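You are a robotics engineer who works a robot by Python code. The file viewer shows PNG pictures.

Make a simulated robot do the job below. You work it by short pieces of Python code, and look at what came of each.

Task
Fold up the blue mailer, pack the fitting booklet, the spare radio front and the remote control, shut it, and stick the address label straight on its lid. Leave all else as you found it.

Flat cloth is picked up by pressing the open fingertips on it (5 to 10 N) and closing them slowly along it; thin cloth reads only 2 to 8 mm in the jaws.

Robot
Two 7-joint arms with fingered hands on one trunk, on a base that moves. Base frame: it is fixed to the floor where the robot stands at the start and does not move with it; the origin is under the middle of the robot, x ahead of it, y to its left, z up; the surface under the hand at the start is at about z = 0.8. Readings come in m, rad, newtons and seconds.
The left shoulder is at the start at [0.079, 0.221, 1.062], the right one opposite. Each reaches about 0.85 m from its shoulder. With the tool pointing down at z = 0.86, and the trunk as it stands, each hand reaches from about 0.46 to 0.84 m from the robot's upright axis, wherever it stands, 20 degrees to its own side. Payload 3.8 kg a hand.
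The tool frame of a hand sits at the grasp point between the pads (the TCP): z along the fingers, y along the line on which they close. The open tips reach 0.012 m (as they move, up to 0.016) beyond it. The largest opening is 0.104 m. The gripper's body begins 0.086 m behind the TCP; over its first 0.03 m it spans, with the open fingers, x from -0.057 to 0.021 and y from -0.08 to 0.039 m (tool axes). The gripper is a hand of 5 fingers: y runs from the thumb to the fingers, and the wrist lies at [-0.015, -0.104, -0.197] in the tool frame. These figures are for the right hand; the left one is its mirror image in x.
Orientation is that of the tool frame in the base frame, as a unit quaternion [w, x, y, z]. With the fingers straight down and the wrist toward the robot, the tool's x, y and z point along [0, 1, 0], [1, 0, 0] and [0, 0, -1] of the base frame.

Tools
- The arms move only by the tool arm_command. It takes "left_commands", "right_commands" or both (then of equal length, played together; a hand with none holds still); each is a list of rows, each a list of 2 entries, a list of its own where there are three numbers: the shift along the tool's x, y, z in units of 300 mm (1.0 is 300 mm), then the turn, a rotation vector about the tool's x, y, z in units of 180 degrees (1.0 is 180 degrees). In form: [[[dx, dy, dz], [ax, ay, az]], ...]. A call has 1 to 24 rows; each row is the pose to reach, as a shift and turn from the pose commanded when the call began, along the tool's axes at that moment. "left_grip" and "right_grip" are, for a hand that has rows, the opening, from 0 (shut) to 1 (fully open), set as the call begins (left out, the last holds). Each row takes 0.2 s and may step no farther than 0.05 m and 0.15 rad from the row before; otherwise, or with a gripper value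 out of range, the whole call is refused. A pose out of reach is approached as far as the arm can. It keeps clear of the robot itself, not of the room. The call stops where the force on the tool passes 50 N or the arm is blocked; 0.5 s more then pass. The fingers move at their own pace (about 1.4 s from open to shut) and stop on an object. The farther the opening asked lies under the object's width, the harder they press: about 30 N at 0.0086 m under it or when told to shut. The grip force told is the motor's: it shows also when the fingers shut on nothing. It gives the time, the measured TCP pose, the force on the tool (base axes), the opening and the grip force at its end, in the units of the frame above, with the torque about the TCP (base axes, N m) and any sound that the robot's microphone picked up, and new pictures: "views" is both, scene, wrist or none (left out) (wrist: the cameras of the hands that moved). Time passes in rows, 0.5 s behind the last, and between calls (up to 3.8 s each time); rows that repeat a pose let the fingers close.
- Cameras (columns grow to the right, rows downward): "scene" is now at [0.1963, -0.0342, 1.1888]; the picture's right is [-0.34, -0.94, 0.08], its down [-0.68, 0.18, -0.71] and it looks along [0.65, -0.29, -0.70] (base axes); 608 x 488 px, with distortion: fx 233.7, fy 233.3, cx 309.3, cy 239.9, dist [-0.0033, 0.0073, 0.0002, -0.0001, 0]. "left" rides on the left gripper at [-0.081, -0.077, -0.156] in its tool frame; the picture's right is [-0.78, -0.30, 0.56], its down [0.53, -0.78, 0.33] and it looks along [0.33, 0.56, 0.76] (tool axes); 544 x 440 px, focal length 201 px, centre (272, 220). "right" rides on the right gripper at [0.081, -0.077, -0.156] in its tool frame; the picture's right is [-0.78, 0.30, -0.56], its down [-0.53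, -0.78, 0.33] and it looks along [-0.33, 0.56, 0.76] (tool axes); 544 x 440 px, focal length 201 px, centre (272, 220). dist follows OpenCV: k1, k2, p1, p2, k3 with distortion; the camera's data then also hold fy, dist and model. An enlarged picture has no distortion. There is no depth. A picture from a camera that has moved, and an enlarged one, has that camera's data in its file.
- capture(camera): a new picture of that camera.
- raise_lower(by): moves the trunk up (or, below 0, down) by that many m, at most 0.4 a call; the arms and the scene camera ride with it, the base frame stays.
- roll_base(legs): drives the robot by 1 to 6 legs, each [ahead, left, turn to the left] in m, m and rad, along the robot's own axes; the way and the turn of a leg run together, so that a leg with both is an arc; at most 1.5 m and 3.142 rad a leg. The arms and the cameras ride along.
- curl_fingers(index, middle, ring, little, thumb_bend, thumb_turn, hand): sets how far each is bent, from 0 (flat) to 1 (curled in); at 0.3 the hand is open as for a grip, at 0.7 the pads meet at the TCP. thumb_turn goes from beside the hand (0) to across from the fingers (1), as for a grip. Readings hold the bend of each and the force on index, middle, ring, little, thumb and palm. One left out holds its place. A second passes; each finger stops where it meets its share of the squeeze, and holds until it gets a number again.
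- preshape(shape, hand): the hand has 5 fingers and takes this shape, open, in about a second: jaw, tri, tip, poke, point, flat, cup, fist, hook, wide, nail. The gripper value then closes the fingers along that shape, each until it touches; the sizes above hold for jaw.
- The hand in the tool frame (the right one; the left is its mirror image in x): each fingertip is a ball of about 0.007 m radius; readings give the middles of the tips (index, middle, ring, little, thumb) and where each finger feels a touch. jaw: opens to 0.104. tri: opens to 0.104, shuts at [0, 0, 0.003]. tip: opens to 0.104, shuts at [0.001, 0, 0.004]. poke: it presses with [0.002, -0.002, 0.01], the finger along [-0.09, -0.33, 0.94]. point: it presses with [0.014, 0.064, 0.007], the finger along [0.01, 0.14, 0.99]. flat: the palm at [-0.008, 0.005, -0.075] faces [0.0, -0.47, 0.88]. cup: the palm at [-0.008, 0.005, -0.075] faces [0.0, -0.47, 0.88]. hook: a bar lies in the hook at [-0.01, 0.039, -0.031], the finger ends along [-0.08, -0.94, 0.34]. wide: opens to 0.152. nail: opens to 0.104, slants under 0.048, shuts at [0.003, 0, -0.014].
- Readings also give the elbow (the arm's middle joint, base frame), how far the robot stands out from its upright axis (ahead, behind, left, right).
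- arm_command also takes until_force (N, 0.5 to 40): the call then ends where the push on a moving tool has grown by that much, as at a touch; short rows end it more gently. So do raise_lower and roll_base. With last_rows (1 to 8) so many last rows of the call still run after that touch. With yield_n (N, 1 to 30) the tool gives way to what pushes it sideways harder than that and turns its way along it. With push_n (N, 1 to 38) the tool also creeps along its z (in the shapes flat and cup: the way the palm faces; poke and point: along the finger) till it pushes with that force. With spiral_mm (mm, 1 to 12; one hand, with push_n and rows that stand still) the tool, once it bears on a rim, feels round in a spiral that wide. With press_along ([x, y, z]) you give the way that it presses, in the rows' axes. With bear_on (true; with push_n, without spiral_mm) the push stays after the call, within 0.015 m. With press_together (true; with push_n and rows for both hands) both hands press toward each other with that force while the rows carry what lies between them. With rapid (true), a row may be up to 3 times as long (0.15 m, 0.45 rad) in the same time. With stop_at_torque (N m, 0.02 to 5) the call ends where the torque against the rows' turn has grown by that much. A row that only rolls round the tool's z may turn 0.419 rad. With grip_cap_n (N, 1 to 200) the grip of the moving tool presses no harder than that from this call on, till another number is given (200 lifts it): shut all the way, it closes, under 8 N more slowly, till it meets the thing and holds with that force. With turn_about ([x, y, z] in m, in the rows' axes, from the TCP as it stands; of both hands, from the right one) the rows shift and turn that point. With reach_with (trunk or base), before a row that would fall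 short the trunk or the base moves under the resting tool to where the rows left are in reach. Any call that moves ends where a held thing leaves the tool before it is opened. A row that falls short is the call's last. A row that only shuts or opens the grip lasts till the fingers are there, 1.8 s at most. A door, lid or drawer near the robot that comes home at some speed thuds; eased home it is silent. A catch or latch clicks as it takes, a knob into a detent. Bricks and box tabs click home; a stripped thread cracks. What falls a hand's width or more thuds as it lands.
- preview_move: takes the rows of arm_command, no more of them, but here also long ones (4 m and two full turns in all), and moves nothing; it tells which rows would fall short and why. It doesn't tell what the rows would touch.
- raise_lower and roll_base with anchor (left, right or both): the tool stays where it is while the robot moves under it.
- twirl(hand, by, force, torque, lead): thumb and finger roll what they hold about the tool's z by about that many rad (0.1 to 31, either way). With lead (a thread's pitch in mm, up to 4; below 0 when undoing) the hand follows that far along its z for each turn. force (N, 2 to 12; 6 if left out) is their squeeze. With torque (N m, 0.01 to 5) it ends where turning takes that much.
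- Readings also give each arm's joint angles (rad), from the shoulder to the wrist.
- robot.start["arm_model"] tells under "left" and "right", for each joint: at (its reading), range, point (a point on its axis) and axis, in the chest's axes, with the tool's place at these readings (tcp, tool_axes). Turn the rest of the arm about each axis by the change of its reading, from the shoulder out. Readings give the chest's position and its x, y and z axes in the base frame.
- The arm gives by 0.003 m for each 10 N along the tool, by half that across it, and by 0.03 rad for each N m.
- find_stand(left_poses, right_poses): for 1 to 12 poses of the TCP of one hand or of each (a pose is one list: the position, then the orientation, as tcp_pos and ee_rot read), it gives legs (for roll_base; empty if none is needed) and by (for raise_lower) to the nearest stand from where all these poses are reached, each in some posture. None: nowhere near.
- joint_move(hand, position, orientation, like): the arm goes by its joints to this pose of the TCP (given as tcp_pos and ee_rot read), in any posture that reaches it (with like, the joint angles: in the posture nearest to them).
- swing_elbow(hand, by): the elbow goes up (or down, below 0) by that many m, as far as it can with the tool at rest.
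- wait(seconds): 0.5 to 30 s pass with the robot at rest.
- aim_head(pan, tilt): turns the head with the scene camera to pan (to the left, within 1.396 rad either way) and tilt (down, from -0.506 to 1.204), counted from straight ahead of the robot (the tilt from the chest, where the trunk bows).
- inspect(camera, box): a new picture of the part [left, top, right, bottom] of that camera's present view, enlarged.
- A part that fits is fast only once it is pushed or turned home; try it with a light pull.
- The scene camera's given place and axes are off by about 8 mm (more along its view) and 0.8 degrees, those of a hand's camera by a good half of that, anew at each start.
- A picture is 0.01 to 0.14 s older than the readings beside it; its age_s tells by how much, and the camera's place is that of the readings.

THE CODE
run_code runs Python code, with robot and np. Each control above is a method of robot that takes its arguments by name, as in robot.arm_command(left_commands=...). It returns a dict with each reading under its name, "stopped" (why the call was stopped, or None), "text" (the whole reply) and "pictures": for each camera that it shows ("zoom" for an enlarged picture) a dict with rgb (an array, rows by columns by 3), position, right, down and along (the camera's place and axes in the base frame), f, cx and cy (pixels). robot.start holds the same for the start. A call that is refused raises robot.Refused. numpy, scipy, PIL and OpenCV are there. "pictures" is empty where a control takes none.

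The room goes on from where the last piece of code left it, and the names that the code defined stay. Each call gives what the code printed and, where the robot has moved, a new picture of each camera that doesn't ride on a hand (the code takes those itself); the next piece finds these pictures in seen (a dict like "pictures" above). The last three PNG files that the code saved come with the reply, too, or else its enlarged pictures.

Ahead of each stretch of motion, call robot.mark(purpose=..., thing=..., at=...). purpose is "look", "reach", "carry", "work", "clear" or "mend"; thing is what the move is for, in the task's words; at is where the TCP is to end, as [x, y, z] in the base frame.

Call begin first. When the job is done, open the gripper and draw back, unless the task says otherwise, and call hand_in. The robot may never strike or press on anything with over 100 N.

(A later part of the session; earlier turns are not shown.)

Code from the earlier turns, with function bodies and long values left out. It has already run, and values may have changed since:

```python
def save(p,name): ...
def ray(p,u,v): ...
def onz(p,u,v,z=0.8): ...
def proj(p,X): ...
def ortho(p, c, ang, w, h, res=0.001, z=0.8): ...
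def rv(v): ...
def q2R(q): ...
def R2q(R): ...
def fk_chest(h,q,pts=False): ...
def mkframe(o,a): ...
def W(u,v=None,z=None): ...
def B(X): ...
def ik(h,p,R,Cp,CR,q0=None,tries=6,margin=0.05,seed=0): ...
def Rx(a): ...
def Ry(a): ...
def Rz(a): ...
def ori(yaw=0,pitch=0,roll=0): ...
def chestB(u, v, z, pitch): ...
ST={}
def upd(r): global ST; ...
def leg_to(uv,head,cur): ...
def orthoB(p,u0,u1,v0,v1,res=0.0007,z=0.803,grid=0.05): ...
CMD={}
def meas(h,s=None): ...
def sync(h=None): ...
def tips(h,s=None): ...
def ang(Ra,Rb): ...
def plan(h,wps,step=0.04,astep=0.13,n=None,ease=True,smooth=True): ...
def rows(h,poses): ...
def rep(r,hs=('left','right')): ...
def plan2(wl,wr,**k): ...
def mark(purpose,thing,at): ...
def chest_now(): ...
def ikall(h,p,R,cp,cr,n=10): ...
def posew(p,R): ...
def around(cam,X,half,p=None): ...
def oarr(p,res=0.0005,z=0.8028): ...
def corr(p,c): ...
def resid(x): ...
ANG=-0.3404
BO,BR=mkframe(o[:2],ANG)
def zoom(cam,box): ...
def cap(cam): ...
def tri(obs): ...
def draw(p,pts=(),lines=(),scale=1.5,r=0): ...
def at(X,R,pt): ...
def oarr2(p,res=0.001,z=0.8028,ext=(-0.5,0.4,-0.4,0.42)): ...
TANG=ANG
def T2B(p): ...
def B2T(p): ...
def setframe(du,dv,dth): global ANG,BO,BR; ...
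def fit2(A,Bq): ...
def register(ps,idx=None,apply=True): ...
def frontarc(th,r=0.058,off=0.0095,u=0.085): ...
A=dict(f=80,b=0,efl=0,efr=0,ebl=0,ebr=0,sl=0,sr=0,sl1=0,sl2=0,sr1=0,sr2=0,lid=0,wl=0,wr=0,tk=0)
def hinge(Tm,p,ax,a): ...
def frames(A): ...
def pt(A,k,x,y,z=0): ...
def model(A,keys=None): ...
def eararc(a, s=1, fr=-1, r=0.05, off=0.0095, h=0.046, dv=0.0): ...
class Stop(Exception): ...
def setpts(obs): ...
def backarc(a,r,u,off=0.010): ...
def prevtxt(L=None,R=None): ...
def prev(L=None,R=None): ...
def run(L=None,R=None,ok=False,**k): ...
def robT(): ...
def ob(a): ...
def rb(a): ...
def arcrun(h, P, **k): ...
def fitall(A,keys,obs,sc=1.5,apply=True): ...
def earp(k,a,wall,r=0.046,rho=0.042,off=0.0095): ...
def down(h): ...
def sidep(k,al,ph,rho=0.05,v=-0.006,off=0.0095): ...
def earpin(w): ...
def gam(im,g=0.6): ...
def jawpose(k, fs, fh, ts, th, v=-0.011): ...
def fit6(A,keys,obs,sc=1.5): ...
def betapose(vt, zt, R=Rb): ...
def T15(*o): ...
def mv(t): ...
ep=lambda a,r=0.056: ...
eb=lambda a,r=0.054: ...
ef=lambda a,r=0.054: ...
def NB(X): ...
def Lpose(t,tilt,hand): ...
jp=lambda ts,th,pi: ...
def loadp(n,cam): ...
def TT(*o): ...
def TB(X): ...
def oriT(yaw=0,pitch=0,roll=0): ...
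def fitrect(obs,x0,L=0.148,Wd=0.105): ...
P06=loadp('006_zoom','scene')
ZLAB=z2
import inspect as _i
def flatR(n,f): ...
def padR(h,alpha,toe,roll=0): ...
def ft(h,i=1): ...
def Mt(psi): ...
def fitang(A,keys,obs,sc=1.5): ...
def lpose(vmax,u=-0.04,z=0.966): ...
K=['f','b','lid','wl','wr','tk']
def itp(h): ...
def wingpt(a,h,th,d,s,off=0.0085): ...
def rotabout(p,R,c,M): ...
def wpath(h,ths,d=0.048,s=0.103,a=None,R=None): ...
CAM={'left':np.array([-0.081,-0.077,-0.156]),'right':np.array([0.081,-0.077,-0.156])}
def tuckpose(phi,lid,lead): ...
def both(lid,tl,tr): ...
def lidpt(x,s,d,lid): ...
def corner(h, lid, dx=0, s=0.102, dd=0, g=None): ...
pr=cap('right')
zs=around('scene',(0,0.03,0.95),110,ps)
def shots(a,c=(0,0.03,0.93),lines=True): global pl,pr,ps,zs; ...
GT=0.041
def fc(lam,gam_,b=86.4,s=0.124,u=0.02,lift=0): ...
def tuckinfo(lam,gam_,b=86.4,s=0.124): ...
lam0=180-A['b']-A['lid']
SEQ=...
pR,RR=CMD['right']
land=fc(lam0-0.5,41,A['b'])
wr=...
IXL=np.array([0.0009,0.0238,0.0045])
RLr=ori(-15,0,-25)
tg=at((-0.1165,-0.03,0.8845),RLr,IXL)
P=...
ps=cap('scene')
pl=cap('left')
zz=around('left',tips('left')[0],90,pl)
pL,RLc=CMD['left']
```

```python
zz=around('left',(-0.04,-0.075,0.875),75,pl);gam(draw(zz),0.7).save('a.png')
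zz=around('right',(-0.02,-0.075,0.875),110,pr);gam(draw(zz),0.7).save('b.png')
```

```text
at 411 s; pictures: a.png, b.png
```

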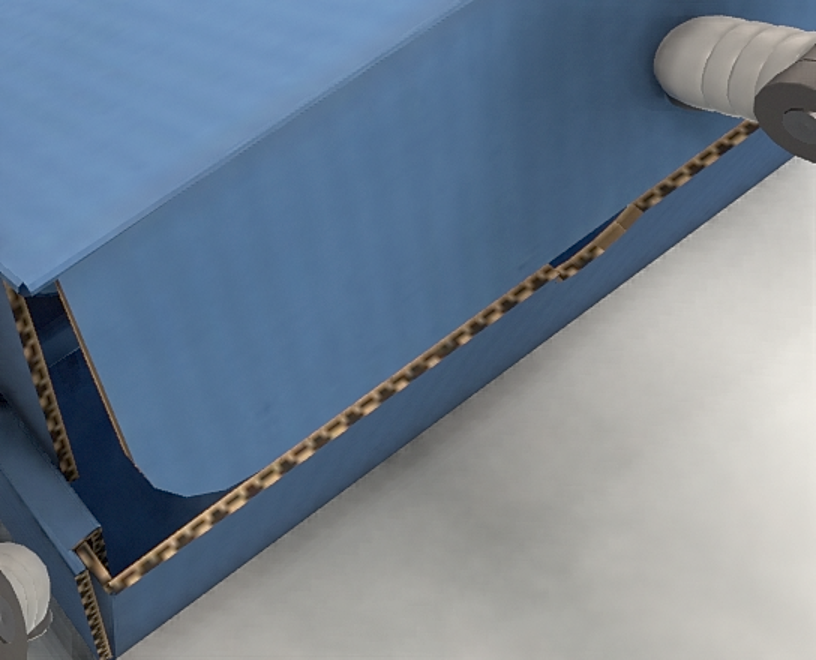

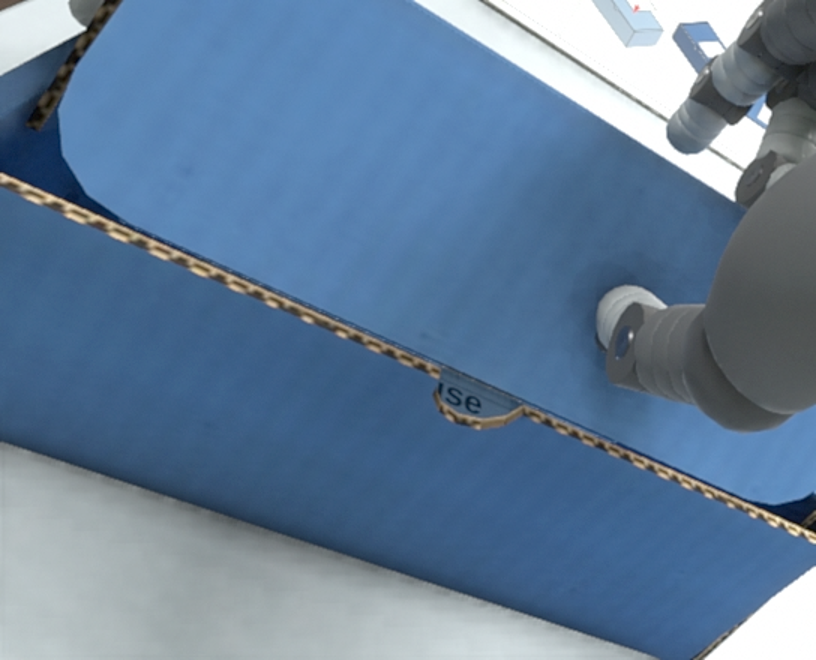

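```python
P=[(p+[0,b,0],R) for (p,R),b in zip([fc(*x) for x in SEQ[6:9]],(0.003,0.003,0.002))]
r=run(R=P,until_force=7)
pr=cap('right');zz=around('right',(-0.02,-0.075,0.875),110,pr);gam(draw(zz),0.7).save('b.png')
print(tips('right')[[0,4]])
```

```text
t 411.8 stopped: None
  left tcp [-0.1246 -0.051   0.8851] err [-1.3  0.2 -0.8] 0.008 F [-1.2 -0.8 11.8] gap 0.0343 gf 0.1 ff [10.8, 0.1, 0.0, 0.1, 0.1, 0.0]
  right tcp [ 0.0201 -0.0588  0.9091] err [-0.2 -0.8  0.5] 0.005 F [-0.5  0.4  0.5] gap 0.0396 gf 0.1 ff [0.0, 0.1, 0.1, 0.0, 0.0, 0.0]
  > left_touch: [[0.003, 0.0257, 0.0107], -, -, -, -]
  > right joints allow a turn about the tool's z of: [1.396, -1.92]
[[ 0.0195 -0.0341  0.9229]
 [ 0.0189 -0.0792  0.8904]]
at 412 s; pictures: scene, b.png
```

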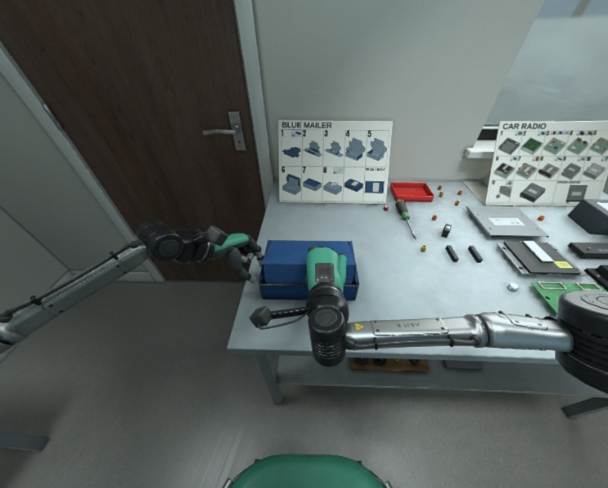

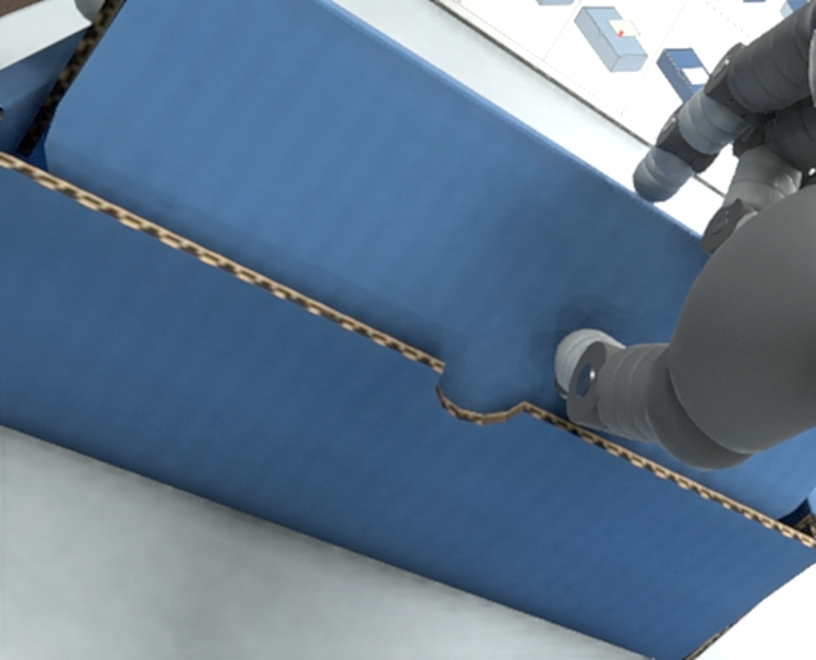

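```python
pL,RLc=CMD['left']
L=plan('left',[(pL+[-0.012,0,0.02],RLc),((-0.21,-0.13,0.975),ori(-35,15))])
Rr=plan('right',[fc(*x) for x in SEQ[9:12]],n=5,ease=False)
try: run(L=L,R=Rr,lg=0.32)
except Stop as e: print('STOP',e)
print(tips('right')[[0,4]])
sync('left')
p,R=fc(1,22,90)
r=run(R=plan('right',[fc(3,25,89.5),(p+[0,0,-0.014],R)],n=5,ease=False),until_force=8)
print(tips('right')[[0,4]])
a=dict(A);a.update(b=90,lid=90,tk=90,wl=90,wr=90);shots(a,(0,0,0.88),lines=False)
```

```text
t 413.6 stopped: None
  left tcp [-0.2117 -0.1311  0.971 ] err [-1.7 -1.1 -4. ] 0.017 F [ 0.   0.  -0.3] gap 0.0331 gf 0.0 ff [0.0, 0.0, 0.1, 0.0, 0.0, 0.1]
  right tcp [ 0.0176 -0.0748  0.8878] err [-2.7 -0.7  0.5] 0.003 F [0.4 1.  2.9] gap 0.0404 gf 0.1 ff [2.8, 0.1, 0.0, 0.0, 0.1, 0.1]
  > right_touch: [[0.0023, 0.0279, 0.011], -, -, -, -]
  > left joints allow a turn about the tool's z of: [0.0, 0.0]
  > right joints allow a turn about the tool's z of: [0.698, -1.571]
[[ 0.0172 -0.0489  0.895 ]
 [ 0.0177 -0.099   0.8739]]
t 415.3 stopped: stopped in row 5 (right hand): the force on the tool changed by as much as was asked; the commanded pose now lies on the row's line, as far along as the tool got
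  left tcp [-0.2119 -0.1317  0.9712] err [-0.2 -0.6  0.2] 0.003 F [ 0.3 -0.1  0.1] gap 0.0331 gf 0.0 ff [0.0, 0.0, 0.0, 0.0, 0.0, 0.0]
  right tcp [ 0.0186 -0.0776  0.8727] err [-1.7 -0.6  9.2] 0.01 F [ 1.1 -0.6  1.7] gap 0.0396 gf 0.1 ff [0.9, 0.1, 0.1, 0.1, 0.0, 0.1]
  > right_touch: [[0.0028, 0.0293, 0.0123], -, -, -, -]
  > right joints allow a turn about the tool's z of: [1.222, -1.396]
  > stopped in row 5 (right hand): the force on the tool changed by as much as was asked; the commanded pose now lies on the row's line, as far along as the tool got
[[ 0.0182 -0.0516  0.8792]
 [ 0.0187 -0.1022  0.8594]]
at 415 s; pictures: scene, b.png, a.png, c.png
```

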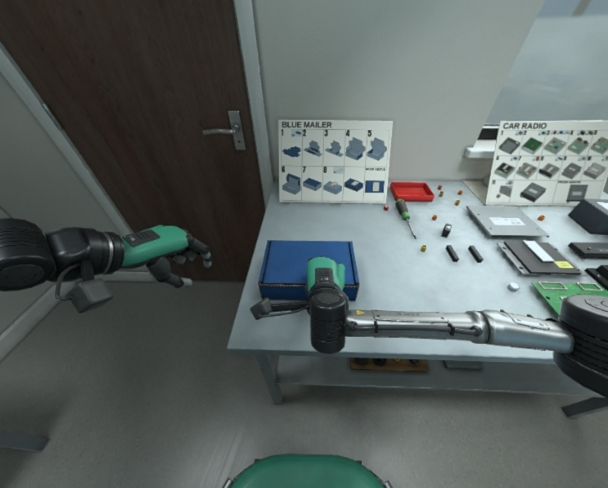

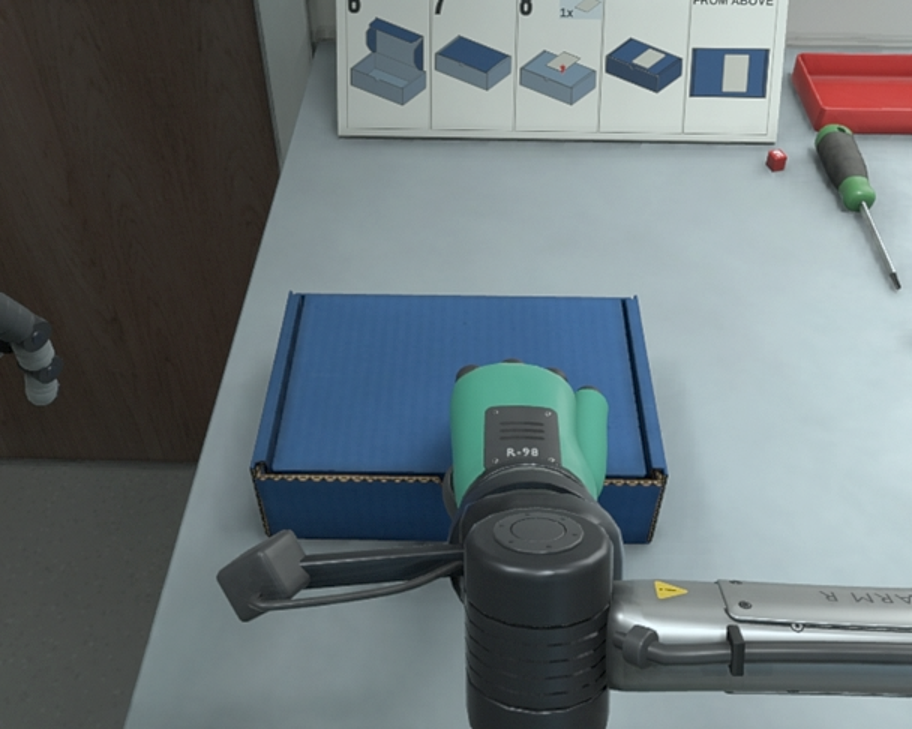

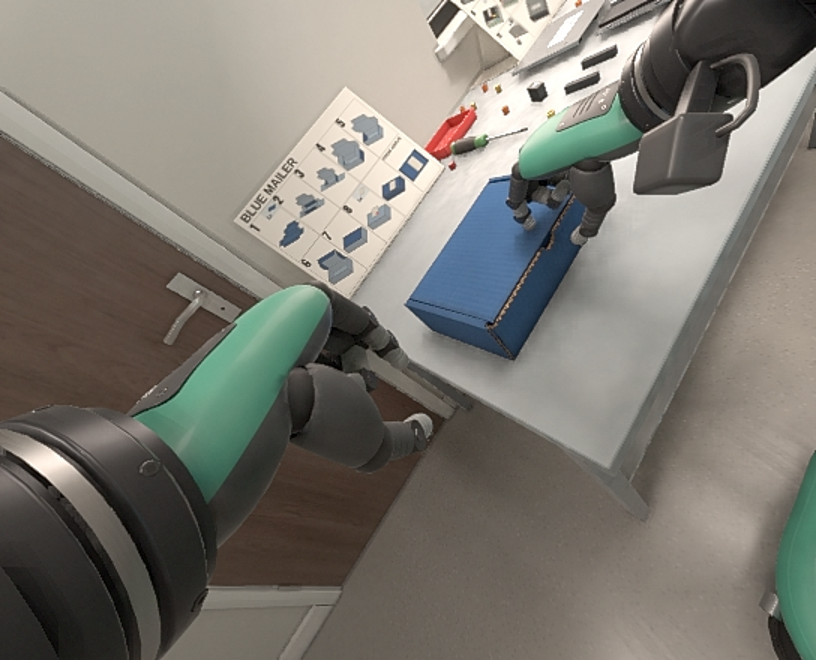

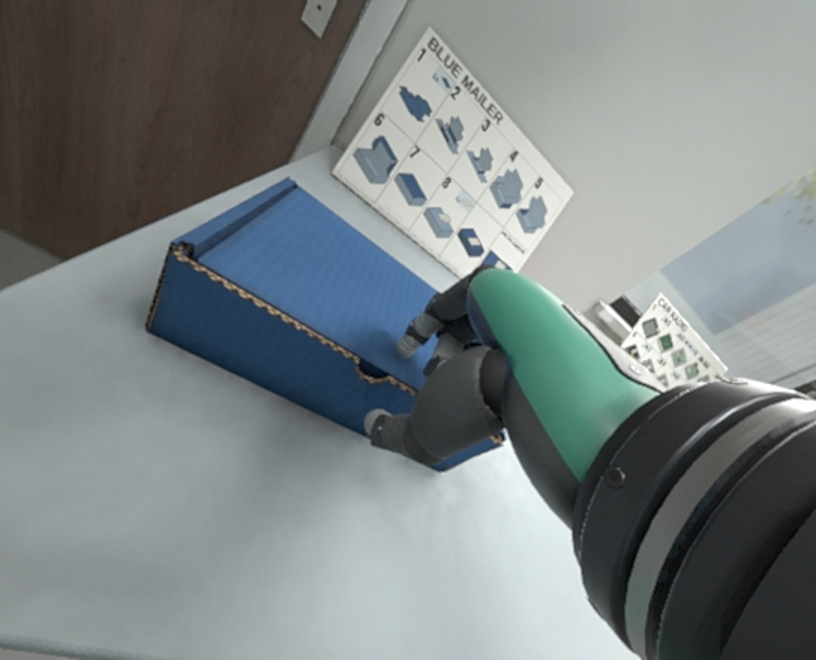

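```python
sync('right');pR,RR=CMD['right']
mark('clear','blue mailer lid',(0.15,-0.12,0.975))
arcrun('right',plan('right',[(pR+[0,-0.002,0.03],RR),((0.15,-0.12,0.975),ori(20,30))]),rg=GT/0.104)
a=dict(A);a.update(b=90,lid=90,tk=90,wl=90,wr=90);shots(a,(0,0,0.86),lines=False)
zz=around('left',(0,0,0.86),85,pl);gam(draw(zz),0.7).save('a.png')
zz=around('right',(0,0,0.86),110,pr);gam(draw(zz),0.7).save('c.png')
```

```text
Traceback (most recent call last):
  File "code232", line 4, in <module>
    arcrun('right',plan('right',[(pR+[0,-0.002,0.03],RR),((0.15,-0.12,0.975),ori(20,30))]),rg=GT/0.104)
    ~~~~~~^^^^^^^^^^^^^^^^^^^^^^^^^^^^^^^^^^^^^^^^^^^^^^^^^^^^^^^^^^^^^^^^^^^^^^^^^^^^^^^^^^^^^^^^^^^^^
  File "code55", line 5, in arcrun
    try: return run(**{('L' if h=='left' else 'R'):P},**k)
                ~~~^^^^^^^^^^^^^^^^^^^^^^^^^^^^^^^^^^^^^^^
  File "code49", line 12, in run
    if 'every row is in reach' not in t and 'reach_with' not in k: raise Stop('preview: '+t)
                                                                   ^^^^^^^^^^^^^^^^^^^^^^^^^
Stop: preview: right hand would fall short: row 6, 7 (row 6: joint 4 at its end (1 is at the shoulder); short by 0.015 m and 0.017 rad; the last pose is in reach with the trunk moved by 0.05 m; with reach_with the robot looks for a place from which the rows are in reach)
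at 415 s; pictures: scene
```

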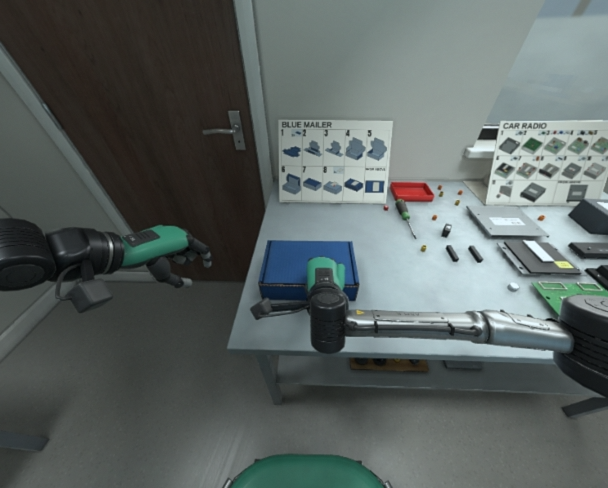

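```python
mark('clear','blue mailer lid',(0.16,-0.05,0.97))
arcrun('right',plan('right',[(pR+[0,-0.002,0.03],RR),((0.16,-0.05,0.97),ori(22,35))]),rg=GT/0.104)
a=dict(A);a.update(b=90,lid=90,tk=90,wl=90,wr=90);shots(a,(0,0,0.86),lines=False)
zz=around('left',(0,0,0.86),85,pl);gam(draw(zz),0.7).save('a.png');zl=zz
zz=around('right',(0,0,0.86),130,pr);gam(draw(zz),0.7).save('c.png');zr=zz
```

```text
t 417.2 stopped: None
  left tcp [-0.212  -0.1314  0.9709] err [-0.3 -0.3 -0.1] 0.003 F [-0.6 -0.4 -0.6] gap 0.0331 gf 0.0 ff [0.0, 0.0, 0.1, 0.0, 0.1, 0.1]
  right tcp [ 0.1591 -0.0491  0.9672] err [-0.9  0.9 -2.8] 0.008 F [ 0.6 -0.2 -0.7] gap 0.04 gf 0.0 ff [0.0, 0.0, 0.0, 0.0, 0.0, 0.1]
  > right joints allow a turn about the tool's z of: [2.094, -0.524]
at 417 s; pictures: scene, b.png, a.png, c.png
```

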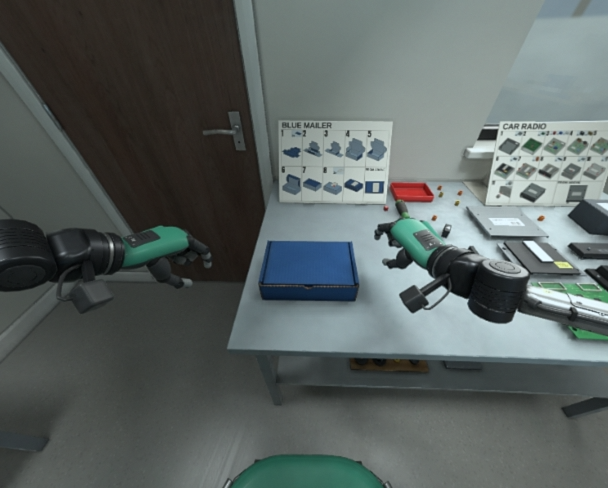

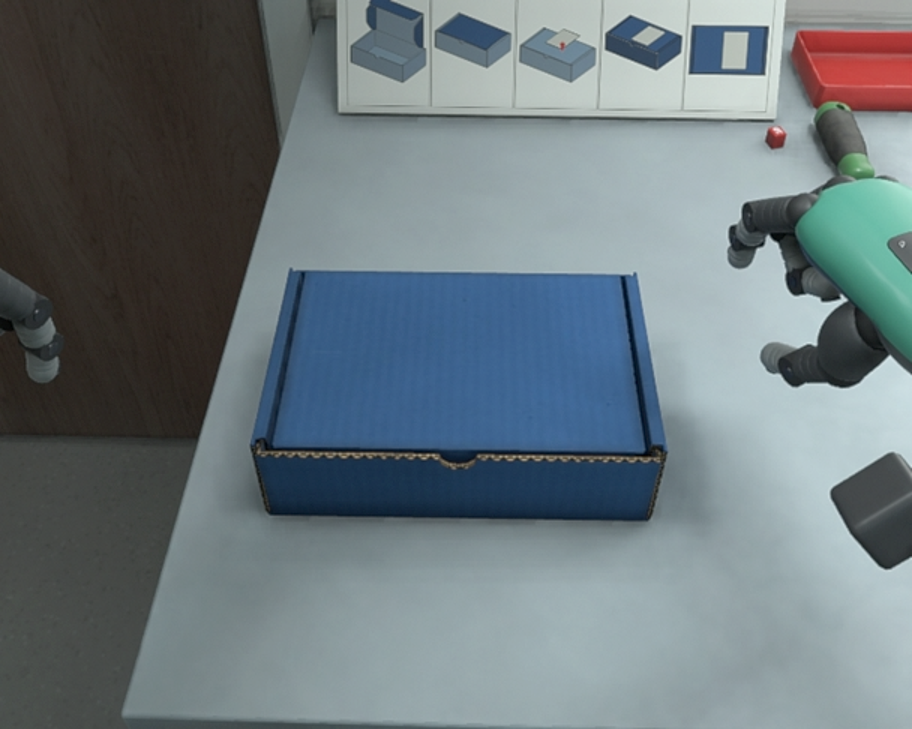

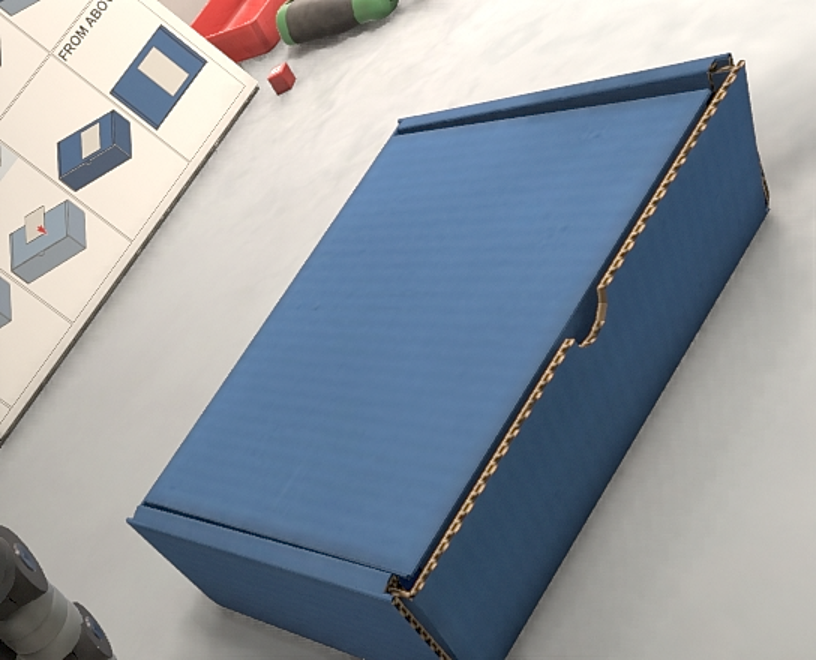

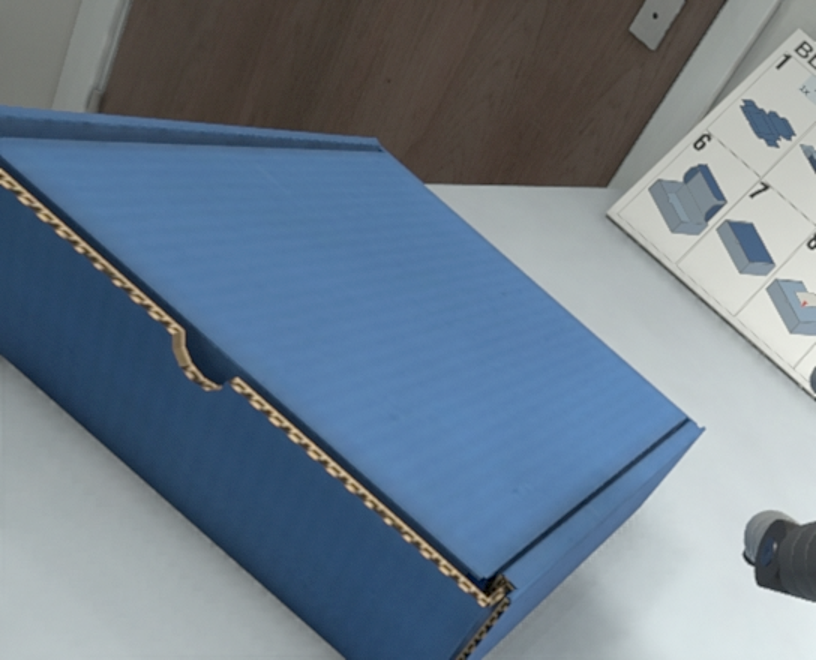

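```python
obs=[(zs,259,453,'f',-115,-144.5),(zs,657,459,'f',115,-144.5),(zs,271,513,'base',-116,-75),(zs,646,519,'base',116,-75),(zs,305,271,'lid',-106.5,145),(zs,621,275,'lid',106.5,145),(zs,273,446,'lid',-106.5,288.5),(zs,644,452,'lid',106.5,288.5),
(zl,412,594,'f',-115,-144.5),(zl,738,66,'f',115,-144.5),(zl,145,502,'lid',-106.5,145),(zl,396,134,'lid',106.5,145),(zl,409,575,'lid',-106.5,288.5),(zl,710,90,'lid',106.5,288.5),
(zr,489,601,'f',115,-144.5),(zr,481,579,'lid',106.5,288.5),(zr,688,417,'lid',106.5,145),(zr,386,152,'lid',-106.5,145)]
A.update(b=90,lid=91,tk=90,wl=90,wr=90)
fitall(A,['lid','f','b'],obs)
print(pt(A,'lid',0,0.145),pt(A,'lid',0,0.2885))
zb=zoom('scene',[345,172,395,208]);draw(zb).save('a.png')
zb2=around('left',B(TB((0.03,0.40,0.84))),40,pl);draw(zb2).save('b.png')
print(type(ZLAB), robT())
```

```text
[0.3 2.5 0.7] {'lid': 88.5, 'f': 84.5, 'b': 93.2} res mm [-1.8  0.1  0.9 -0.1  0.7  0.4 -1.7  0.   0.9  1.6 -3.   1.2  0.3  0.3 -1.6 -0.2 -1.1  0.1 -0.4 -2.   0.8 -1.6 -1.9  1.3 -0.2 -0.6 -1.2  0.  -0.1
  1.6 -0.1  0.5 -1.9  0.9  0.3  2.6]
box in table frame [-0.1126  0.0146] 0.5003741438164838
[0.     0.0701 0.8723] [ 0.     -0.0734  0.8681]
<class 'dict'> (array([-0.103, -0.536,  0.   ]), np.float64(0.7104676659622189))
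at 417 s; pictures: a.png, b.png
```

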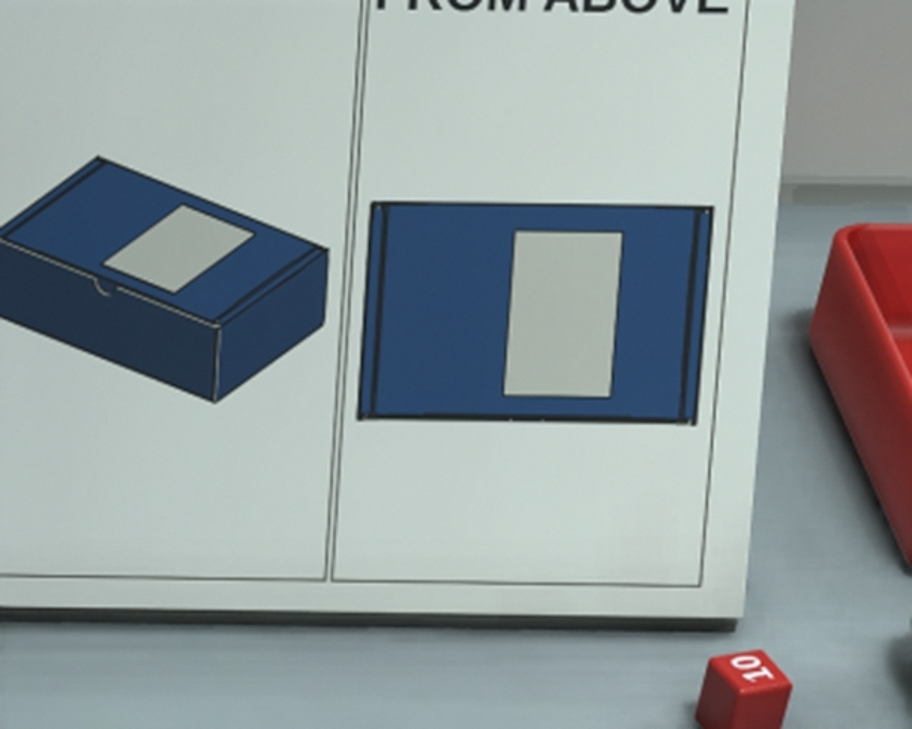

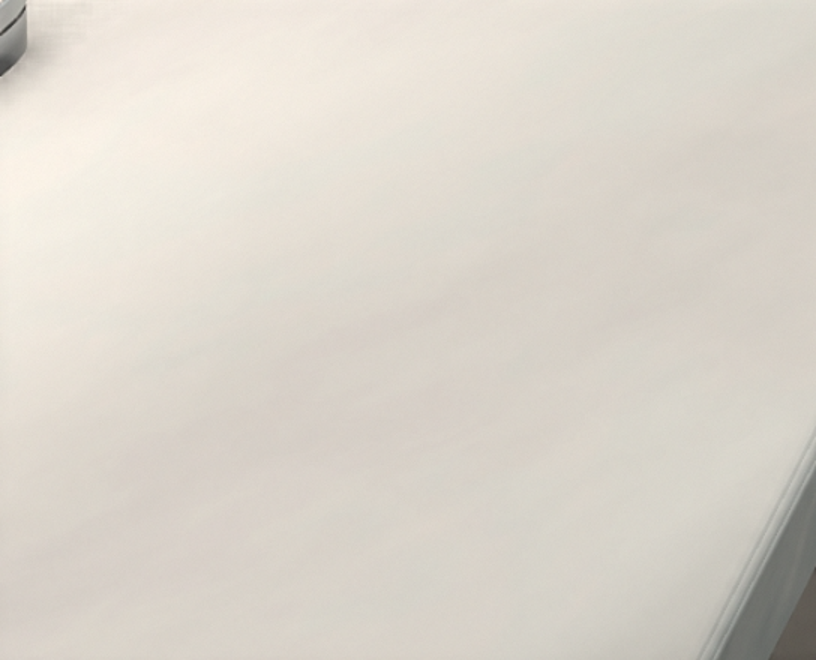

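```python
print(ZLAB.keys(), B2T(B(ZLAB['position'])))
gam(draw(ZLAB),0.75).save('a.png')
gam(draw(P06),0.8).save('b.png')
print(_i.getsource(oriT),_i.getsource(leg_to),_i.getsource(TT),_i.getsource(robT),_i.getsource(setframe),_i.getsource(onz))
```

```text
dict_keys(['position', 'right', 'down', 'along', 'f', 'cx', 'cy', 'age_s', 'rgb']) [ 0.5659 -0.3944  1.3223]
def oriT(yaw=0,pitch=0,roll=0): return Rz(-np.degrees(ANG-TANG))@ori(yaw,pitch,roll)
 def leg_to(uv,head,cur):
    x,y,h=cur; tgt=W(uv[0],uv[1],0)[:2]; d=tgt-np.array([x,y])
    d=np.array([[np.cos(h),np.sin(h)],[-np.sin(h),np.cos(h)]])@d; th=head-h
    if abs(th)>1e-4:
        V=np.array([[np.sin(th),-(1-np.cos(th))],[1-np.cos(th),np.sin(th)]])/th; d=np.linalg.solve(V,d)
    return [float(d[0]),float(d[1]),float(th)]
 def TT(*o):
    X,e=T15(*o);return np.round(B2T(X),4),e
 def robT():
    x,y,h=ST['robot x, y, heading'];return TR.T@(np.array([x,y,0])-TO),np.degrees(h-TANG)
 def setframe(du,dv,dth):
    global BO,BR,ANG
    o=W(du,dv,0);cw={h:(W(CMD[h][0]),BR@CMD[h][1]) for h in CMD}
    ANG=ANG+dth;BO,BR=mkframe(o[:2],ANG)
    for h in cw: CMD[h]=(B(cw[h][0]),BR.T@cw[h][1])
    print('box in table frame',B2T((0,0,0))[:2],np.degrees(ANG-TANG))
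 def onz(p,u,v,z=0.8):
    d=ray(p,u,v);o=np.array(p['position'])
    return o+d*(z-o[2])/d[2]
at 417 s; pictures: a.png, b.png
```

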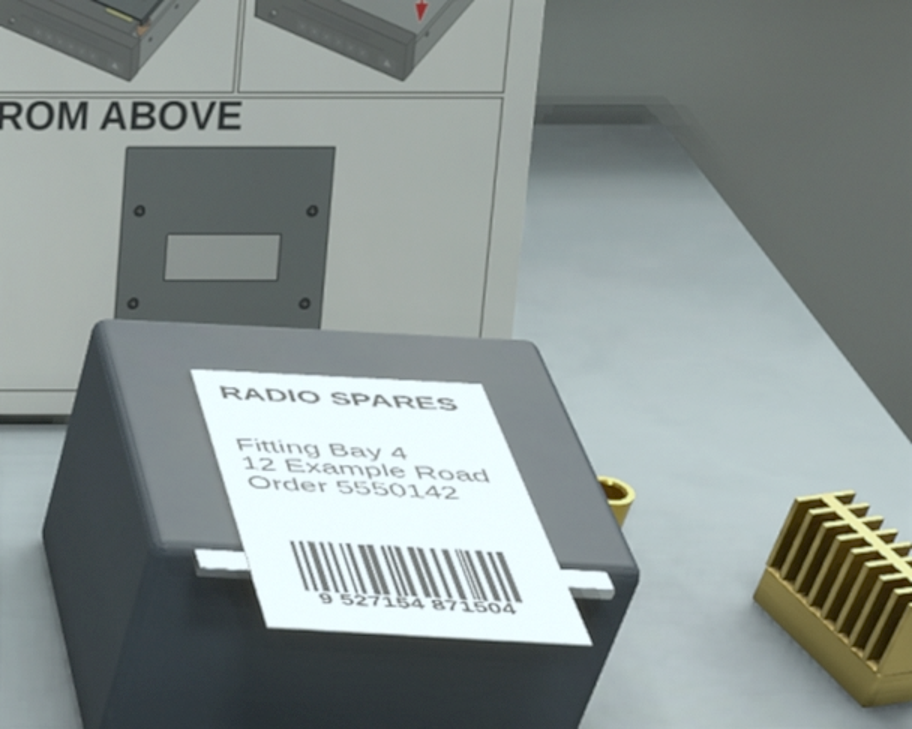

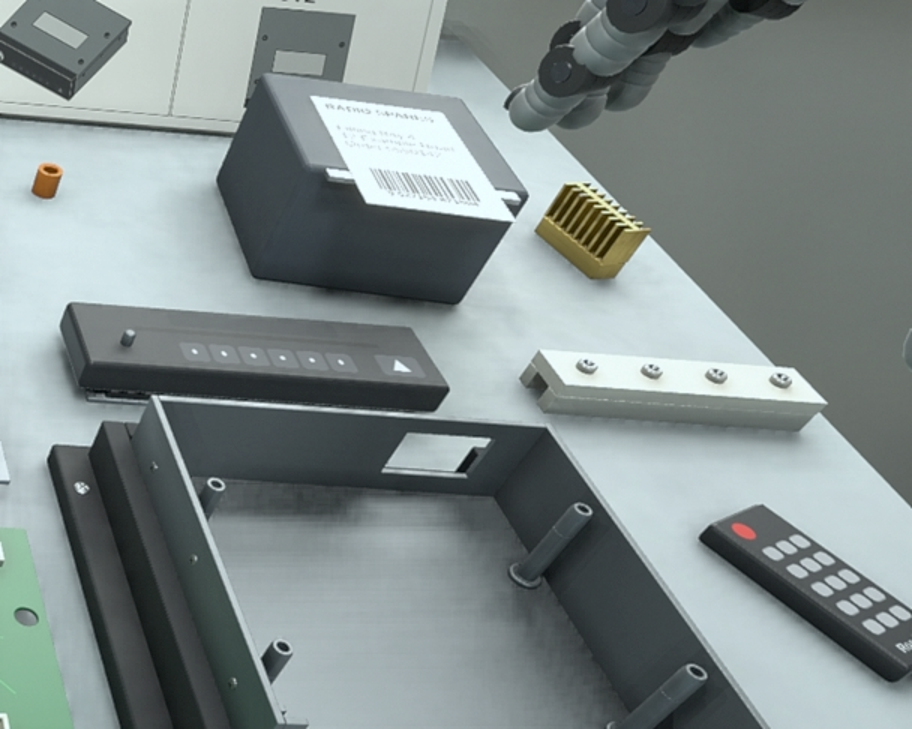

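```python
def sup(yaw,pitch,roll=0,spin=180): return oriT(yaw,pitch)@Rz(spin+roll)
print(ST['right_joint angles'])
WR=np.array([-0.015,-0.104,-0.197])
def suppath(tcpT,yaw,pitch,mid=None):
    p0,R0=CMD['right'];R1=sup(yaw,pitch);p1=T2B(tcpT)
    ax=-WR/np.linalg.norm(WR)
    # midway: half of the turn, taken the natural way (index side up)
    Rm=oriT((yaw+22)/2+25,(pitch+35)/2+10)@Rz(90)
    pm=(p0+p1)/2+[0,0,0.04]
    return plan('right',[(pm,Rm),(p1,R1)])
for u0 in (0.55,0.65,0.75):
    for pitch in (70,85):
        P=suppath((0.881-u0-0.103,0.14,0.90),-5,pitch)
        P=P+[(T2B((0.881-u0-0.103,0.203,0.8745)),sup(-5,pitch))]
        print(u0,pitch,len(P),prevtxt(R=P))
P=suppath((0.881-0.65-0.103,0.14,0.90),-5,85)
print(prevtxt(R=P+[(np.array([0.019,-0.045,0.93]),sup(0,70)),(np.array([0.019,-0.045,0.89]),sup(0,65))]))
```

```text
[1.155, 1.332, -1.464, 2.314, -0.089, -0.637, 1.48]
0.55 70 29 every row is in reach
0.55 85 28 every row is in reach
0.65 70 29 every row is in reach
0.65 85 28 every row is in reach
0.75 70 29 every row is in reach
0.75 85 28 right hand would fall short: row 21 (row 21: the arm would meet the robot's body; short by 0.007 m and 0.087 rad; another posture of the arm reaches the last pose; with reach_with the robot looks for a place from which the rows are in reach)
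every row is in reach
at 417 s; pictures: scene
```

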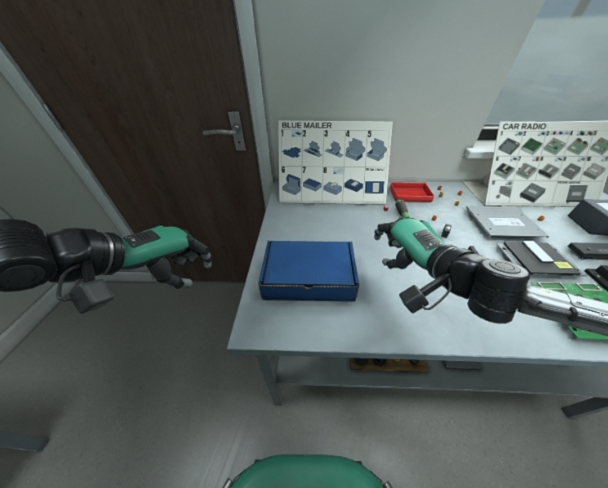

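```python
BOXPOSE=(BO.copy(),ANG)
mark('reach','address label',T2B((0.881,0.203,0.8745)))
leg=leg_to(T2B((0.58,-0.533,0))[:2],TANG,ST['robot x, y, heading']);print(leg)
r=upd(robot.roll_base(legs=[leg]));sync();print(r['stopped'],robT());rep(r)
ps=cap('scene');zs=around('scene',T2B((0.885,0.22,0.86)),48,ps);gam(draw(zs),0.9).save('a.png')
print(B2T(CMD['right'][0]),B2T(CMD['left'][0]))
```

```text
[-0.0012515483908982447, -0.6829847422106889, -0.012399999999999967]
None (array([ 0.5704, -0.5308,  0.    ]), np.float64(0.42398876839680705))
t 421.6 stopped: None
  left tcp [ 0.4661 -0.1274  0.9707] err [0. 0. 0.] 0.0 F [ 0.3  0.  -0.3] gap 0.0331 gf 0.0 ff [0.1, 0.0, 0.0, 0.0, 0.1, 0.0]
  right tcp [ 0.8393 -0.0561  0.9693] err [0. 0. 0.] 0.0 F [-0.1  0.6 -0.4] gap 0.04 gf 0.1 ff [0.0, 0.0, 0.0, 0.0, 0.1, 0.0]
[ 0.7272 -0.0341  0.9693] [ 0.3546 -0.1087  0.9707]
at 422 s; pictures: scene, a.png
```

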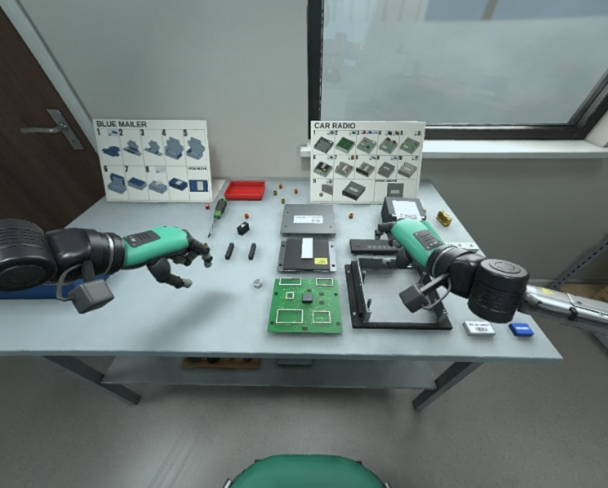

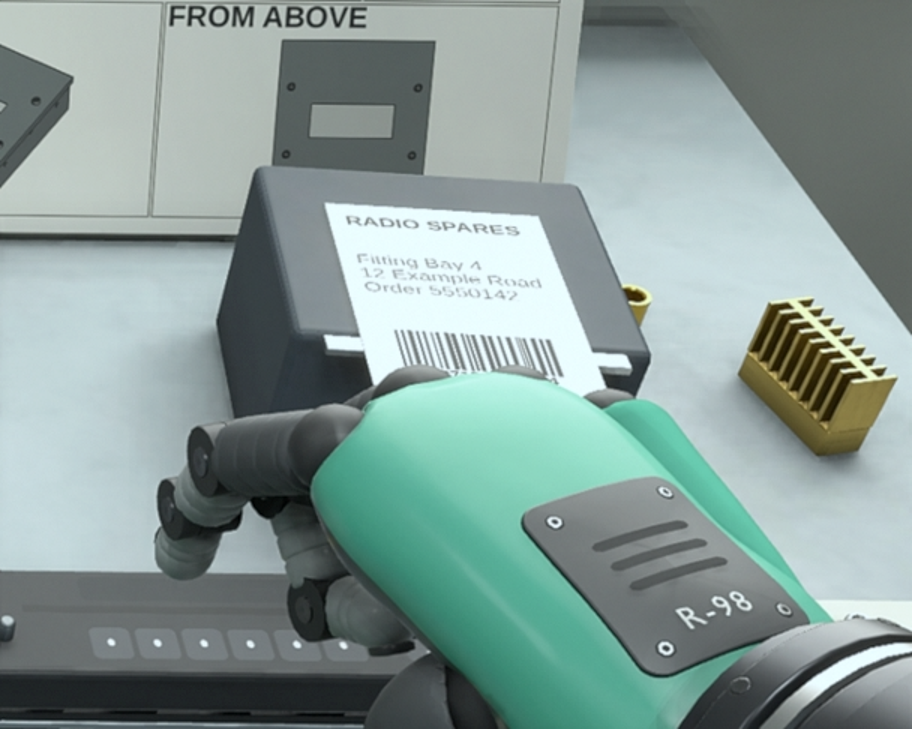

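```python
P=suppath((0.877,0.148,0.925),-5,76)
low=[(B2T(p+R@CAM['right'])[2],B2T(p+R@WR)[2],min(B2T(p+R@np.array(c))[2] for c in ([-0.058,0.06,-0.03],[0.024,0.06,-0.03],[0,-0.05,0],[-0.058,0.04,-0.1]))) for p,R in P]
print(len(P),np.round(np.min(low,0),3),prevtxt(R=P))
if np.min(low)>0.86 and 'every row' in prevtxt(R=P):
    upd(robot.preshape(shape='jaw',hand='right'))
    run(R=P,rg=0.27,grip_cap_n=10)
    pr=cap('right');ps=cap('scene');pl=cap('left')
    LC=[T2B((0.853,0.301,0.8745)),T2B((0.930,0.299,0.8745)),T2B((0.919,0.183,0.8745)),T2B((0.843,0.191,0.8745))]
    zs=around('scene',T2B((0.885,0.2,0.87)),48,ps);gam(draw(zs,pts=LC),0.9).save('a.png')
    zr=around('right',T2B((0.885,0.22,0.87)),110,pr);draw(zr,pts=LC).save('b.png')
    zl=around('left',T2B((0.885,0.16,0.88)),55,pl);draw(zl,pts=LC).save('c.png')
```

```text
28 [1.037 1.054 0.874] every row is in reach
t 429.4 stopped: None
  left tcp [ 0.4666 -0.1274  0.9709] err [ 0.4 -0.1  0.2] 0.002 F [-0.1  0.4  0.3] gap 0.0331 gf 0.1 ff [0.0, 0.1, 0.0, 0.1, 0.0, 0.0]
  right tcp [0.991  0.1245 0.9236] err [ 0.3 -0.3 -1.4] 0.005 F [-0.6  0.5 -0.4] gap 0.0281 gf 0.0 ff [0.0, 0.1, 0.1, 0.0, 0.1, 0.0]
  > right joints allow a turn about the tool's z of: [2.269, -5.411]
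at 429 s; pictures: scene, a.png, b.png, c.png
```

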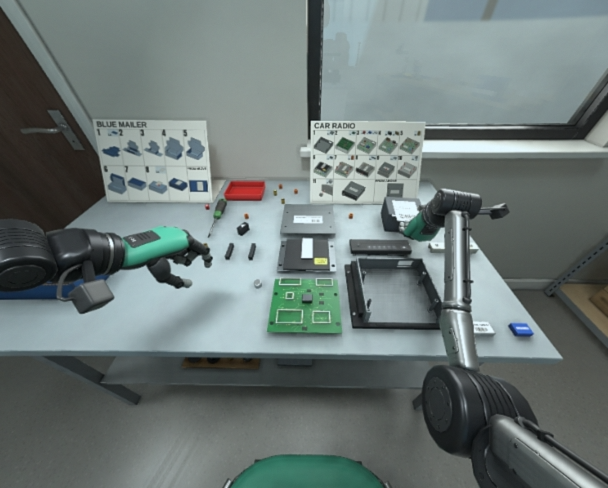

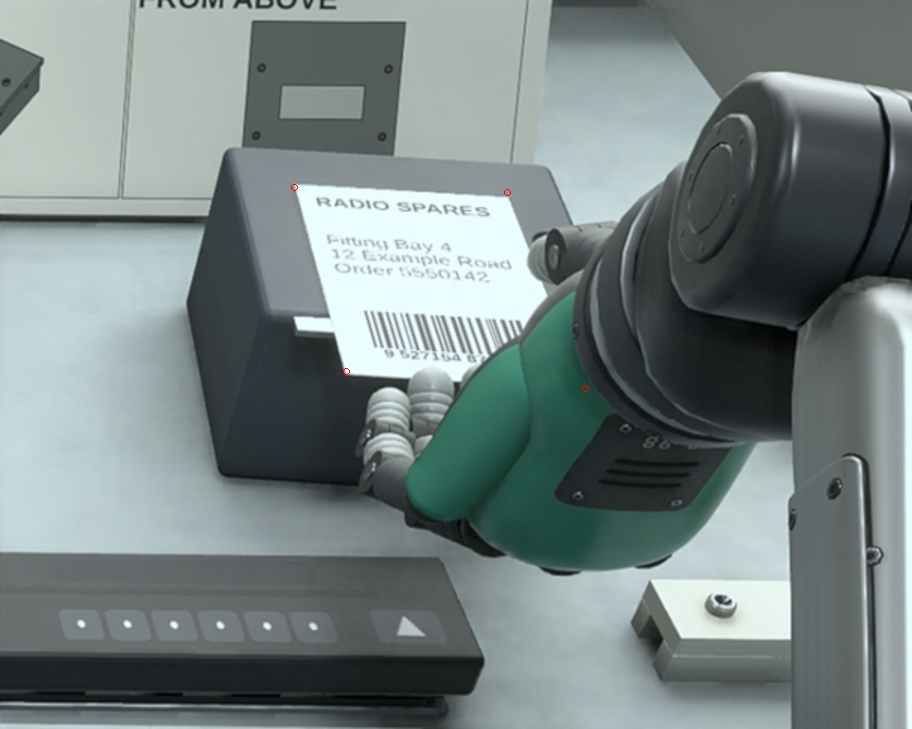

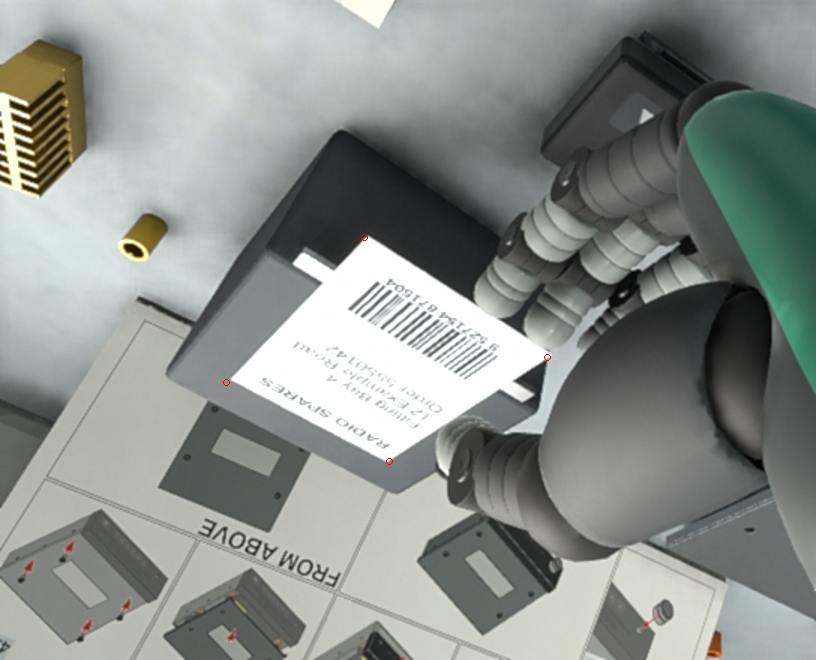

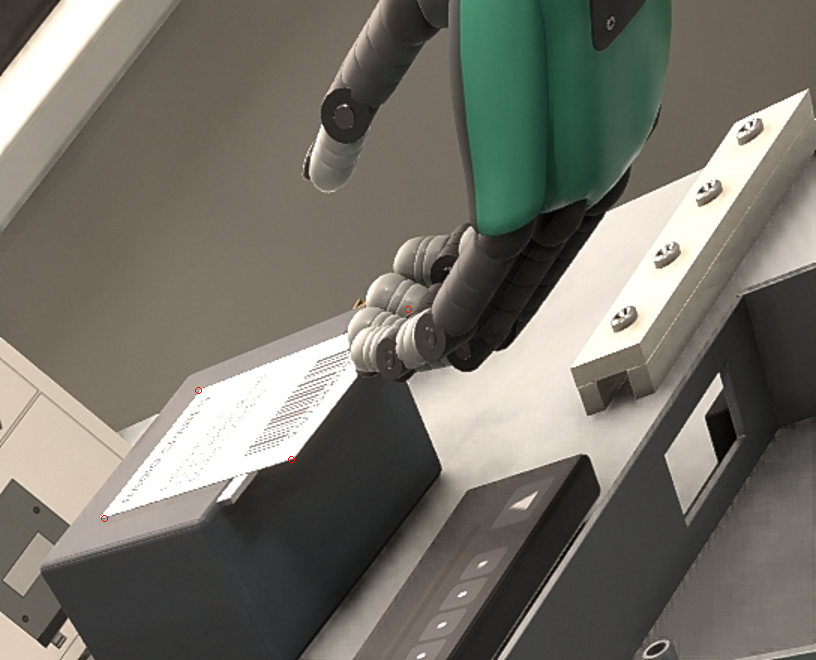

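```python
BL=TT((zs,295,184),(zr,388,462),(zl,104,518));FL=TT((zs,343,374),(zr,551,355),(zl,291,461));BRr=TT((zs,510,197),(zr,231,381),(zl,201,391))
print('BL',BL,'FL',FL,'BR',BRr)
FR=B2T(B(onz(zr,(365+.5)/1.5-.5,(236+.5)/1.5-.5,0.8745)));print('FR',FR)
for nm,px in (('BL',(388,462)),('FL',(551,355)),('BR',(231,381))): print(nm,B2T(B(onz(zr,(px[0]+.5)/1.5-.5,(px[1]+.5)/1.5-.5,0.8745))))
print('bar L',TT((zs,296,331),(zr,535,393),(zl,231,500)),'bar R',B2T(B(onz(zr,308/1.5,248/1.5,0.873))))
print(B2T(tips('right')[0]),[np.round(B2T(t),4) for t in tips('right')],ST['right_fingertips'])
print('chassis rear wall',TT((ps,403*1.5,259*1.5),(zl,741,293)))
```

```text
BL (array([0.8534, 0.3021, 0.8747]), [0.6, 0.1, 0.5]) FL (array([0.8421, 0.1904, 0.874 ]), [0.2, 0.4, 0.5]) BR (array([0.9292, 0.2964, 0.8745]), [0.9, 0.4, 0.6])
FR [0.919  0.1822 0.8745]
BL [0.8533 0.3022 0.8745]
FL [0.8428 0.1892 0.8745]
BR [0.9288 0.2963 0.8745]
bar L (array([0.8329, 0.2151, 0.8727]), [0.3, 0.6, 0.4]) bar R [0.9315 0.2021 0.873 ]
[0.8834 0.1462 0.9021] [array([0.8834, 0.1462, 0.9021]), array([0.8671, 0.1476, 0.9026]), array([0.8485, 0.1455, 0.9018]), array([0.833 , 0.1334, 0.9027]), array([0.8779, 0.1556, 0.9447])] [[0.0062, 0.0211, 0.0041], [-0.0102, 0.0206, 0.004], [-0.0286, 0.0222, 0.0007], [-0.043, 0.0245, -0.0125], [0.0, -0.0224, 0.0026]]
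chassis rear wall (array([0.8031, 0.0047, 0.8941]), [2.4, 2.4])
at 429 s; pictures: none, as the robot has not moved
```

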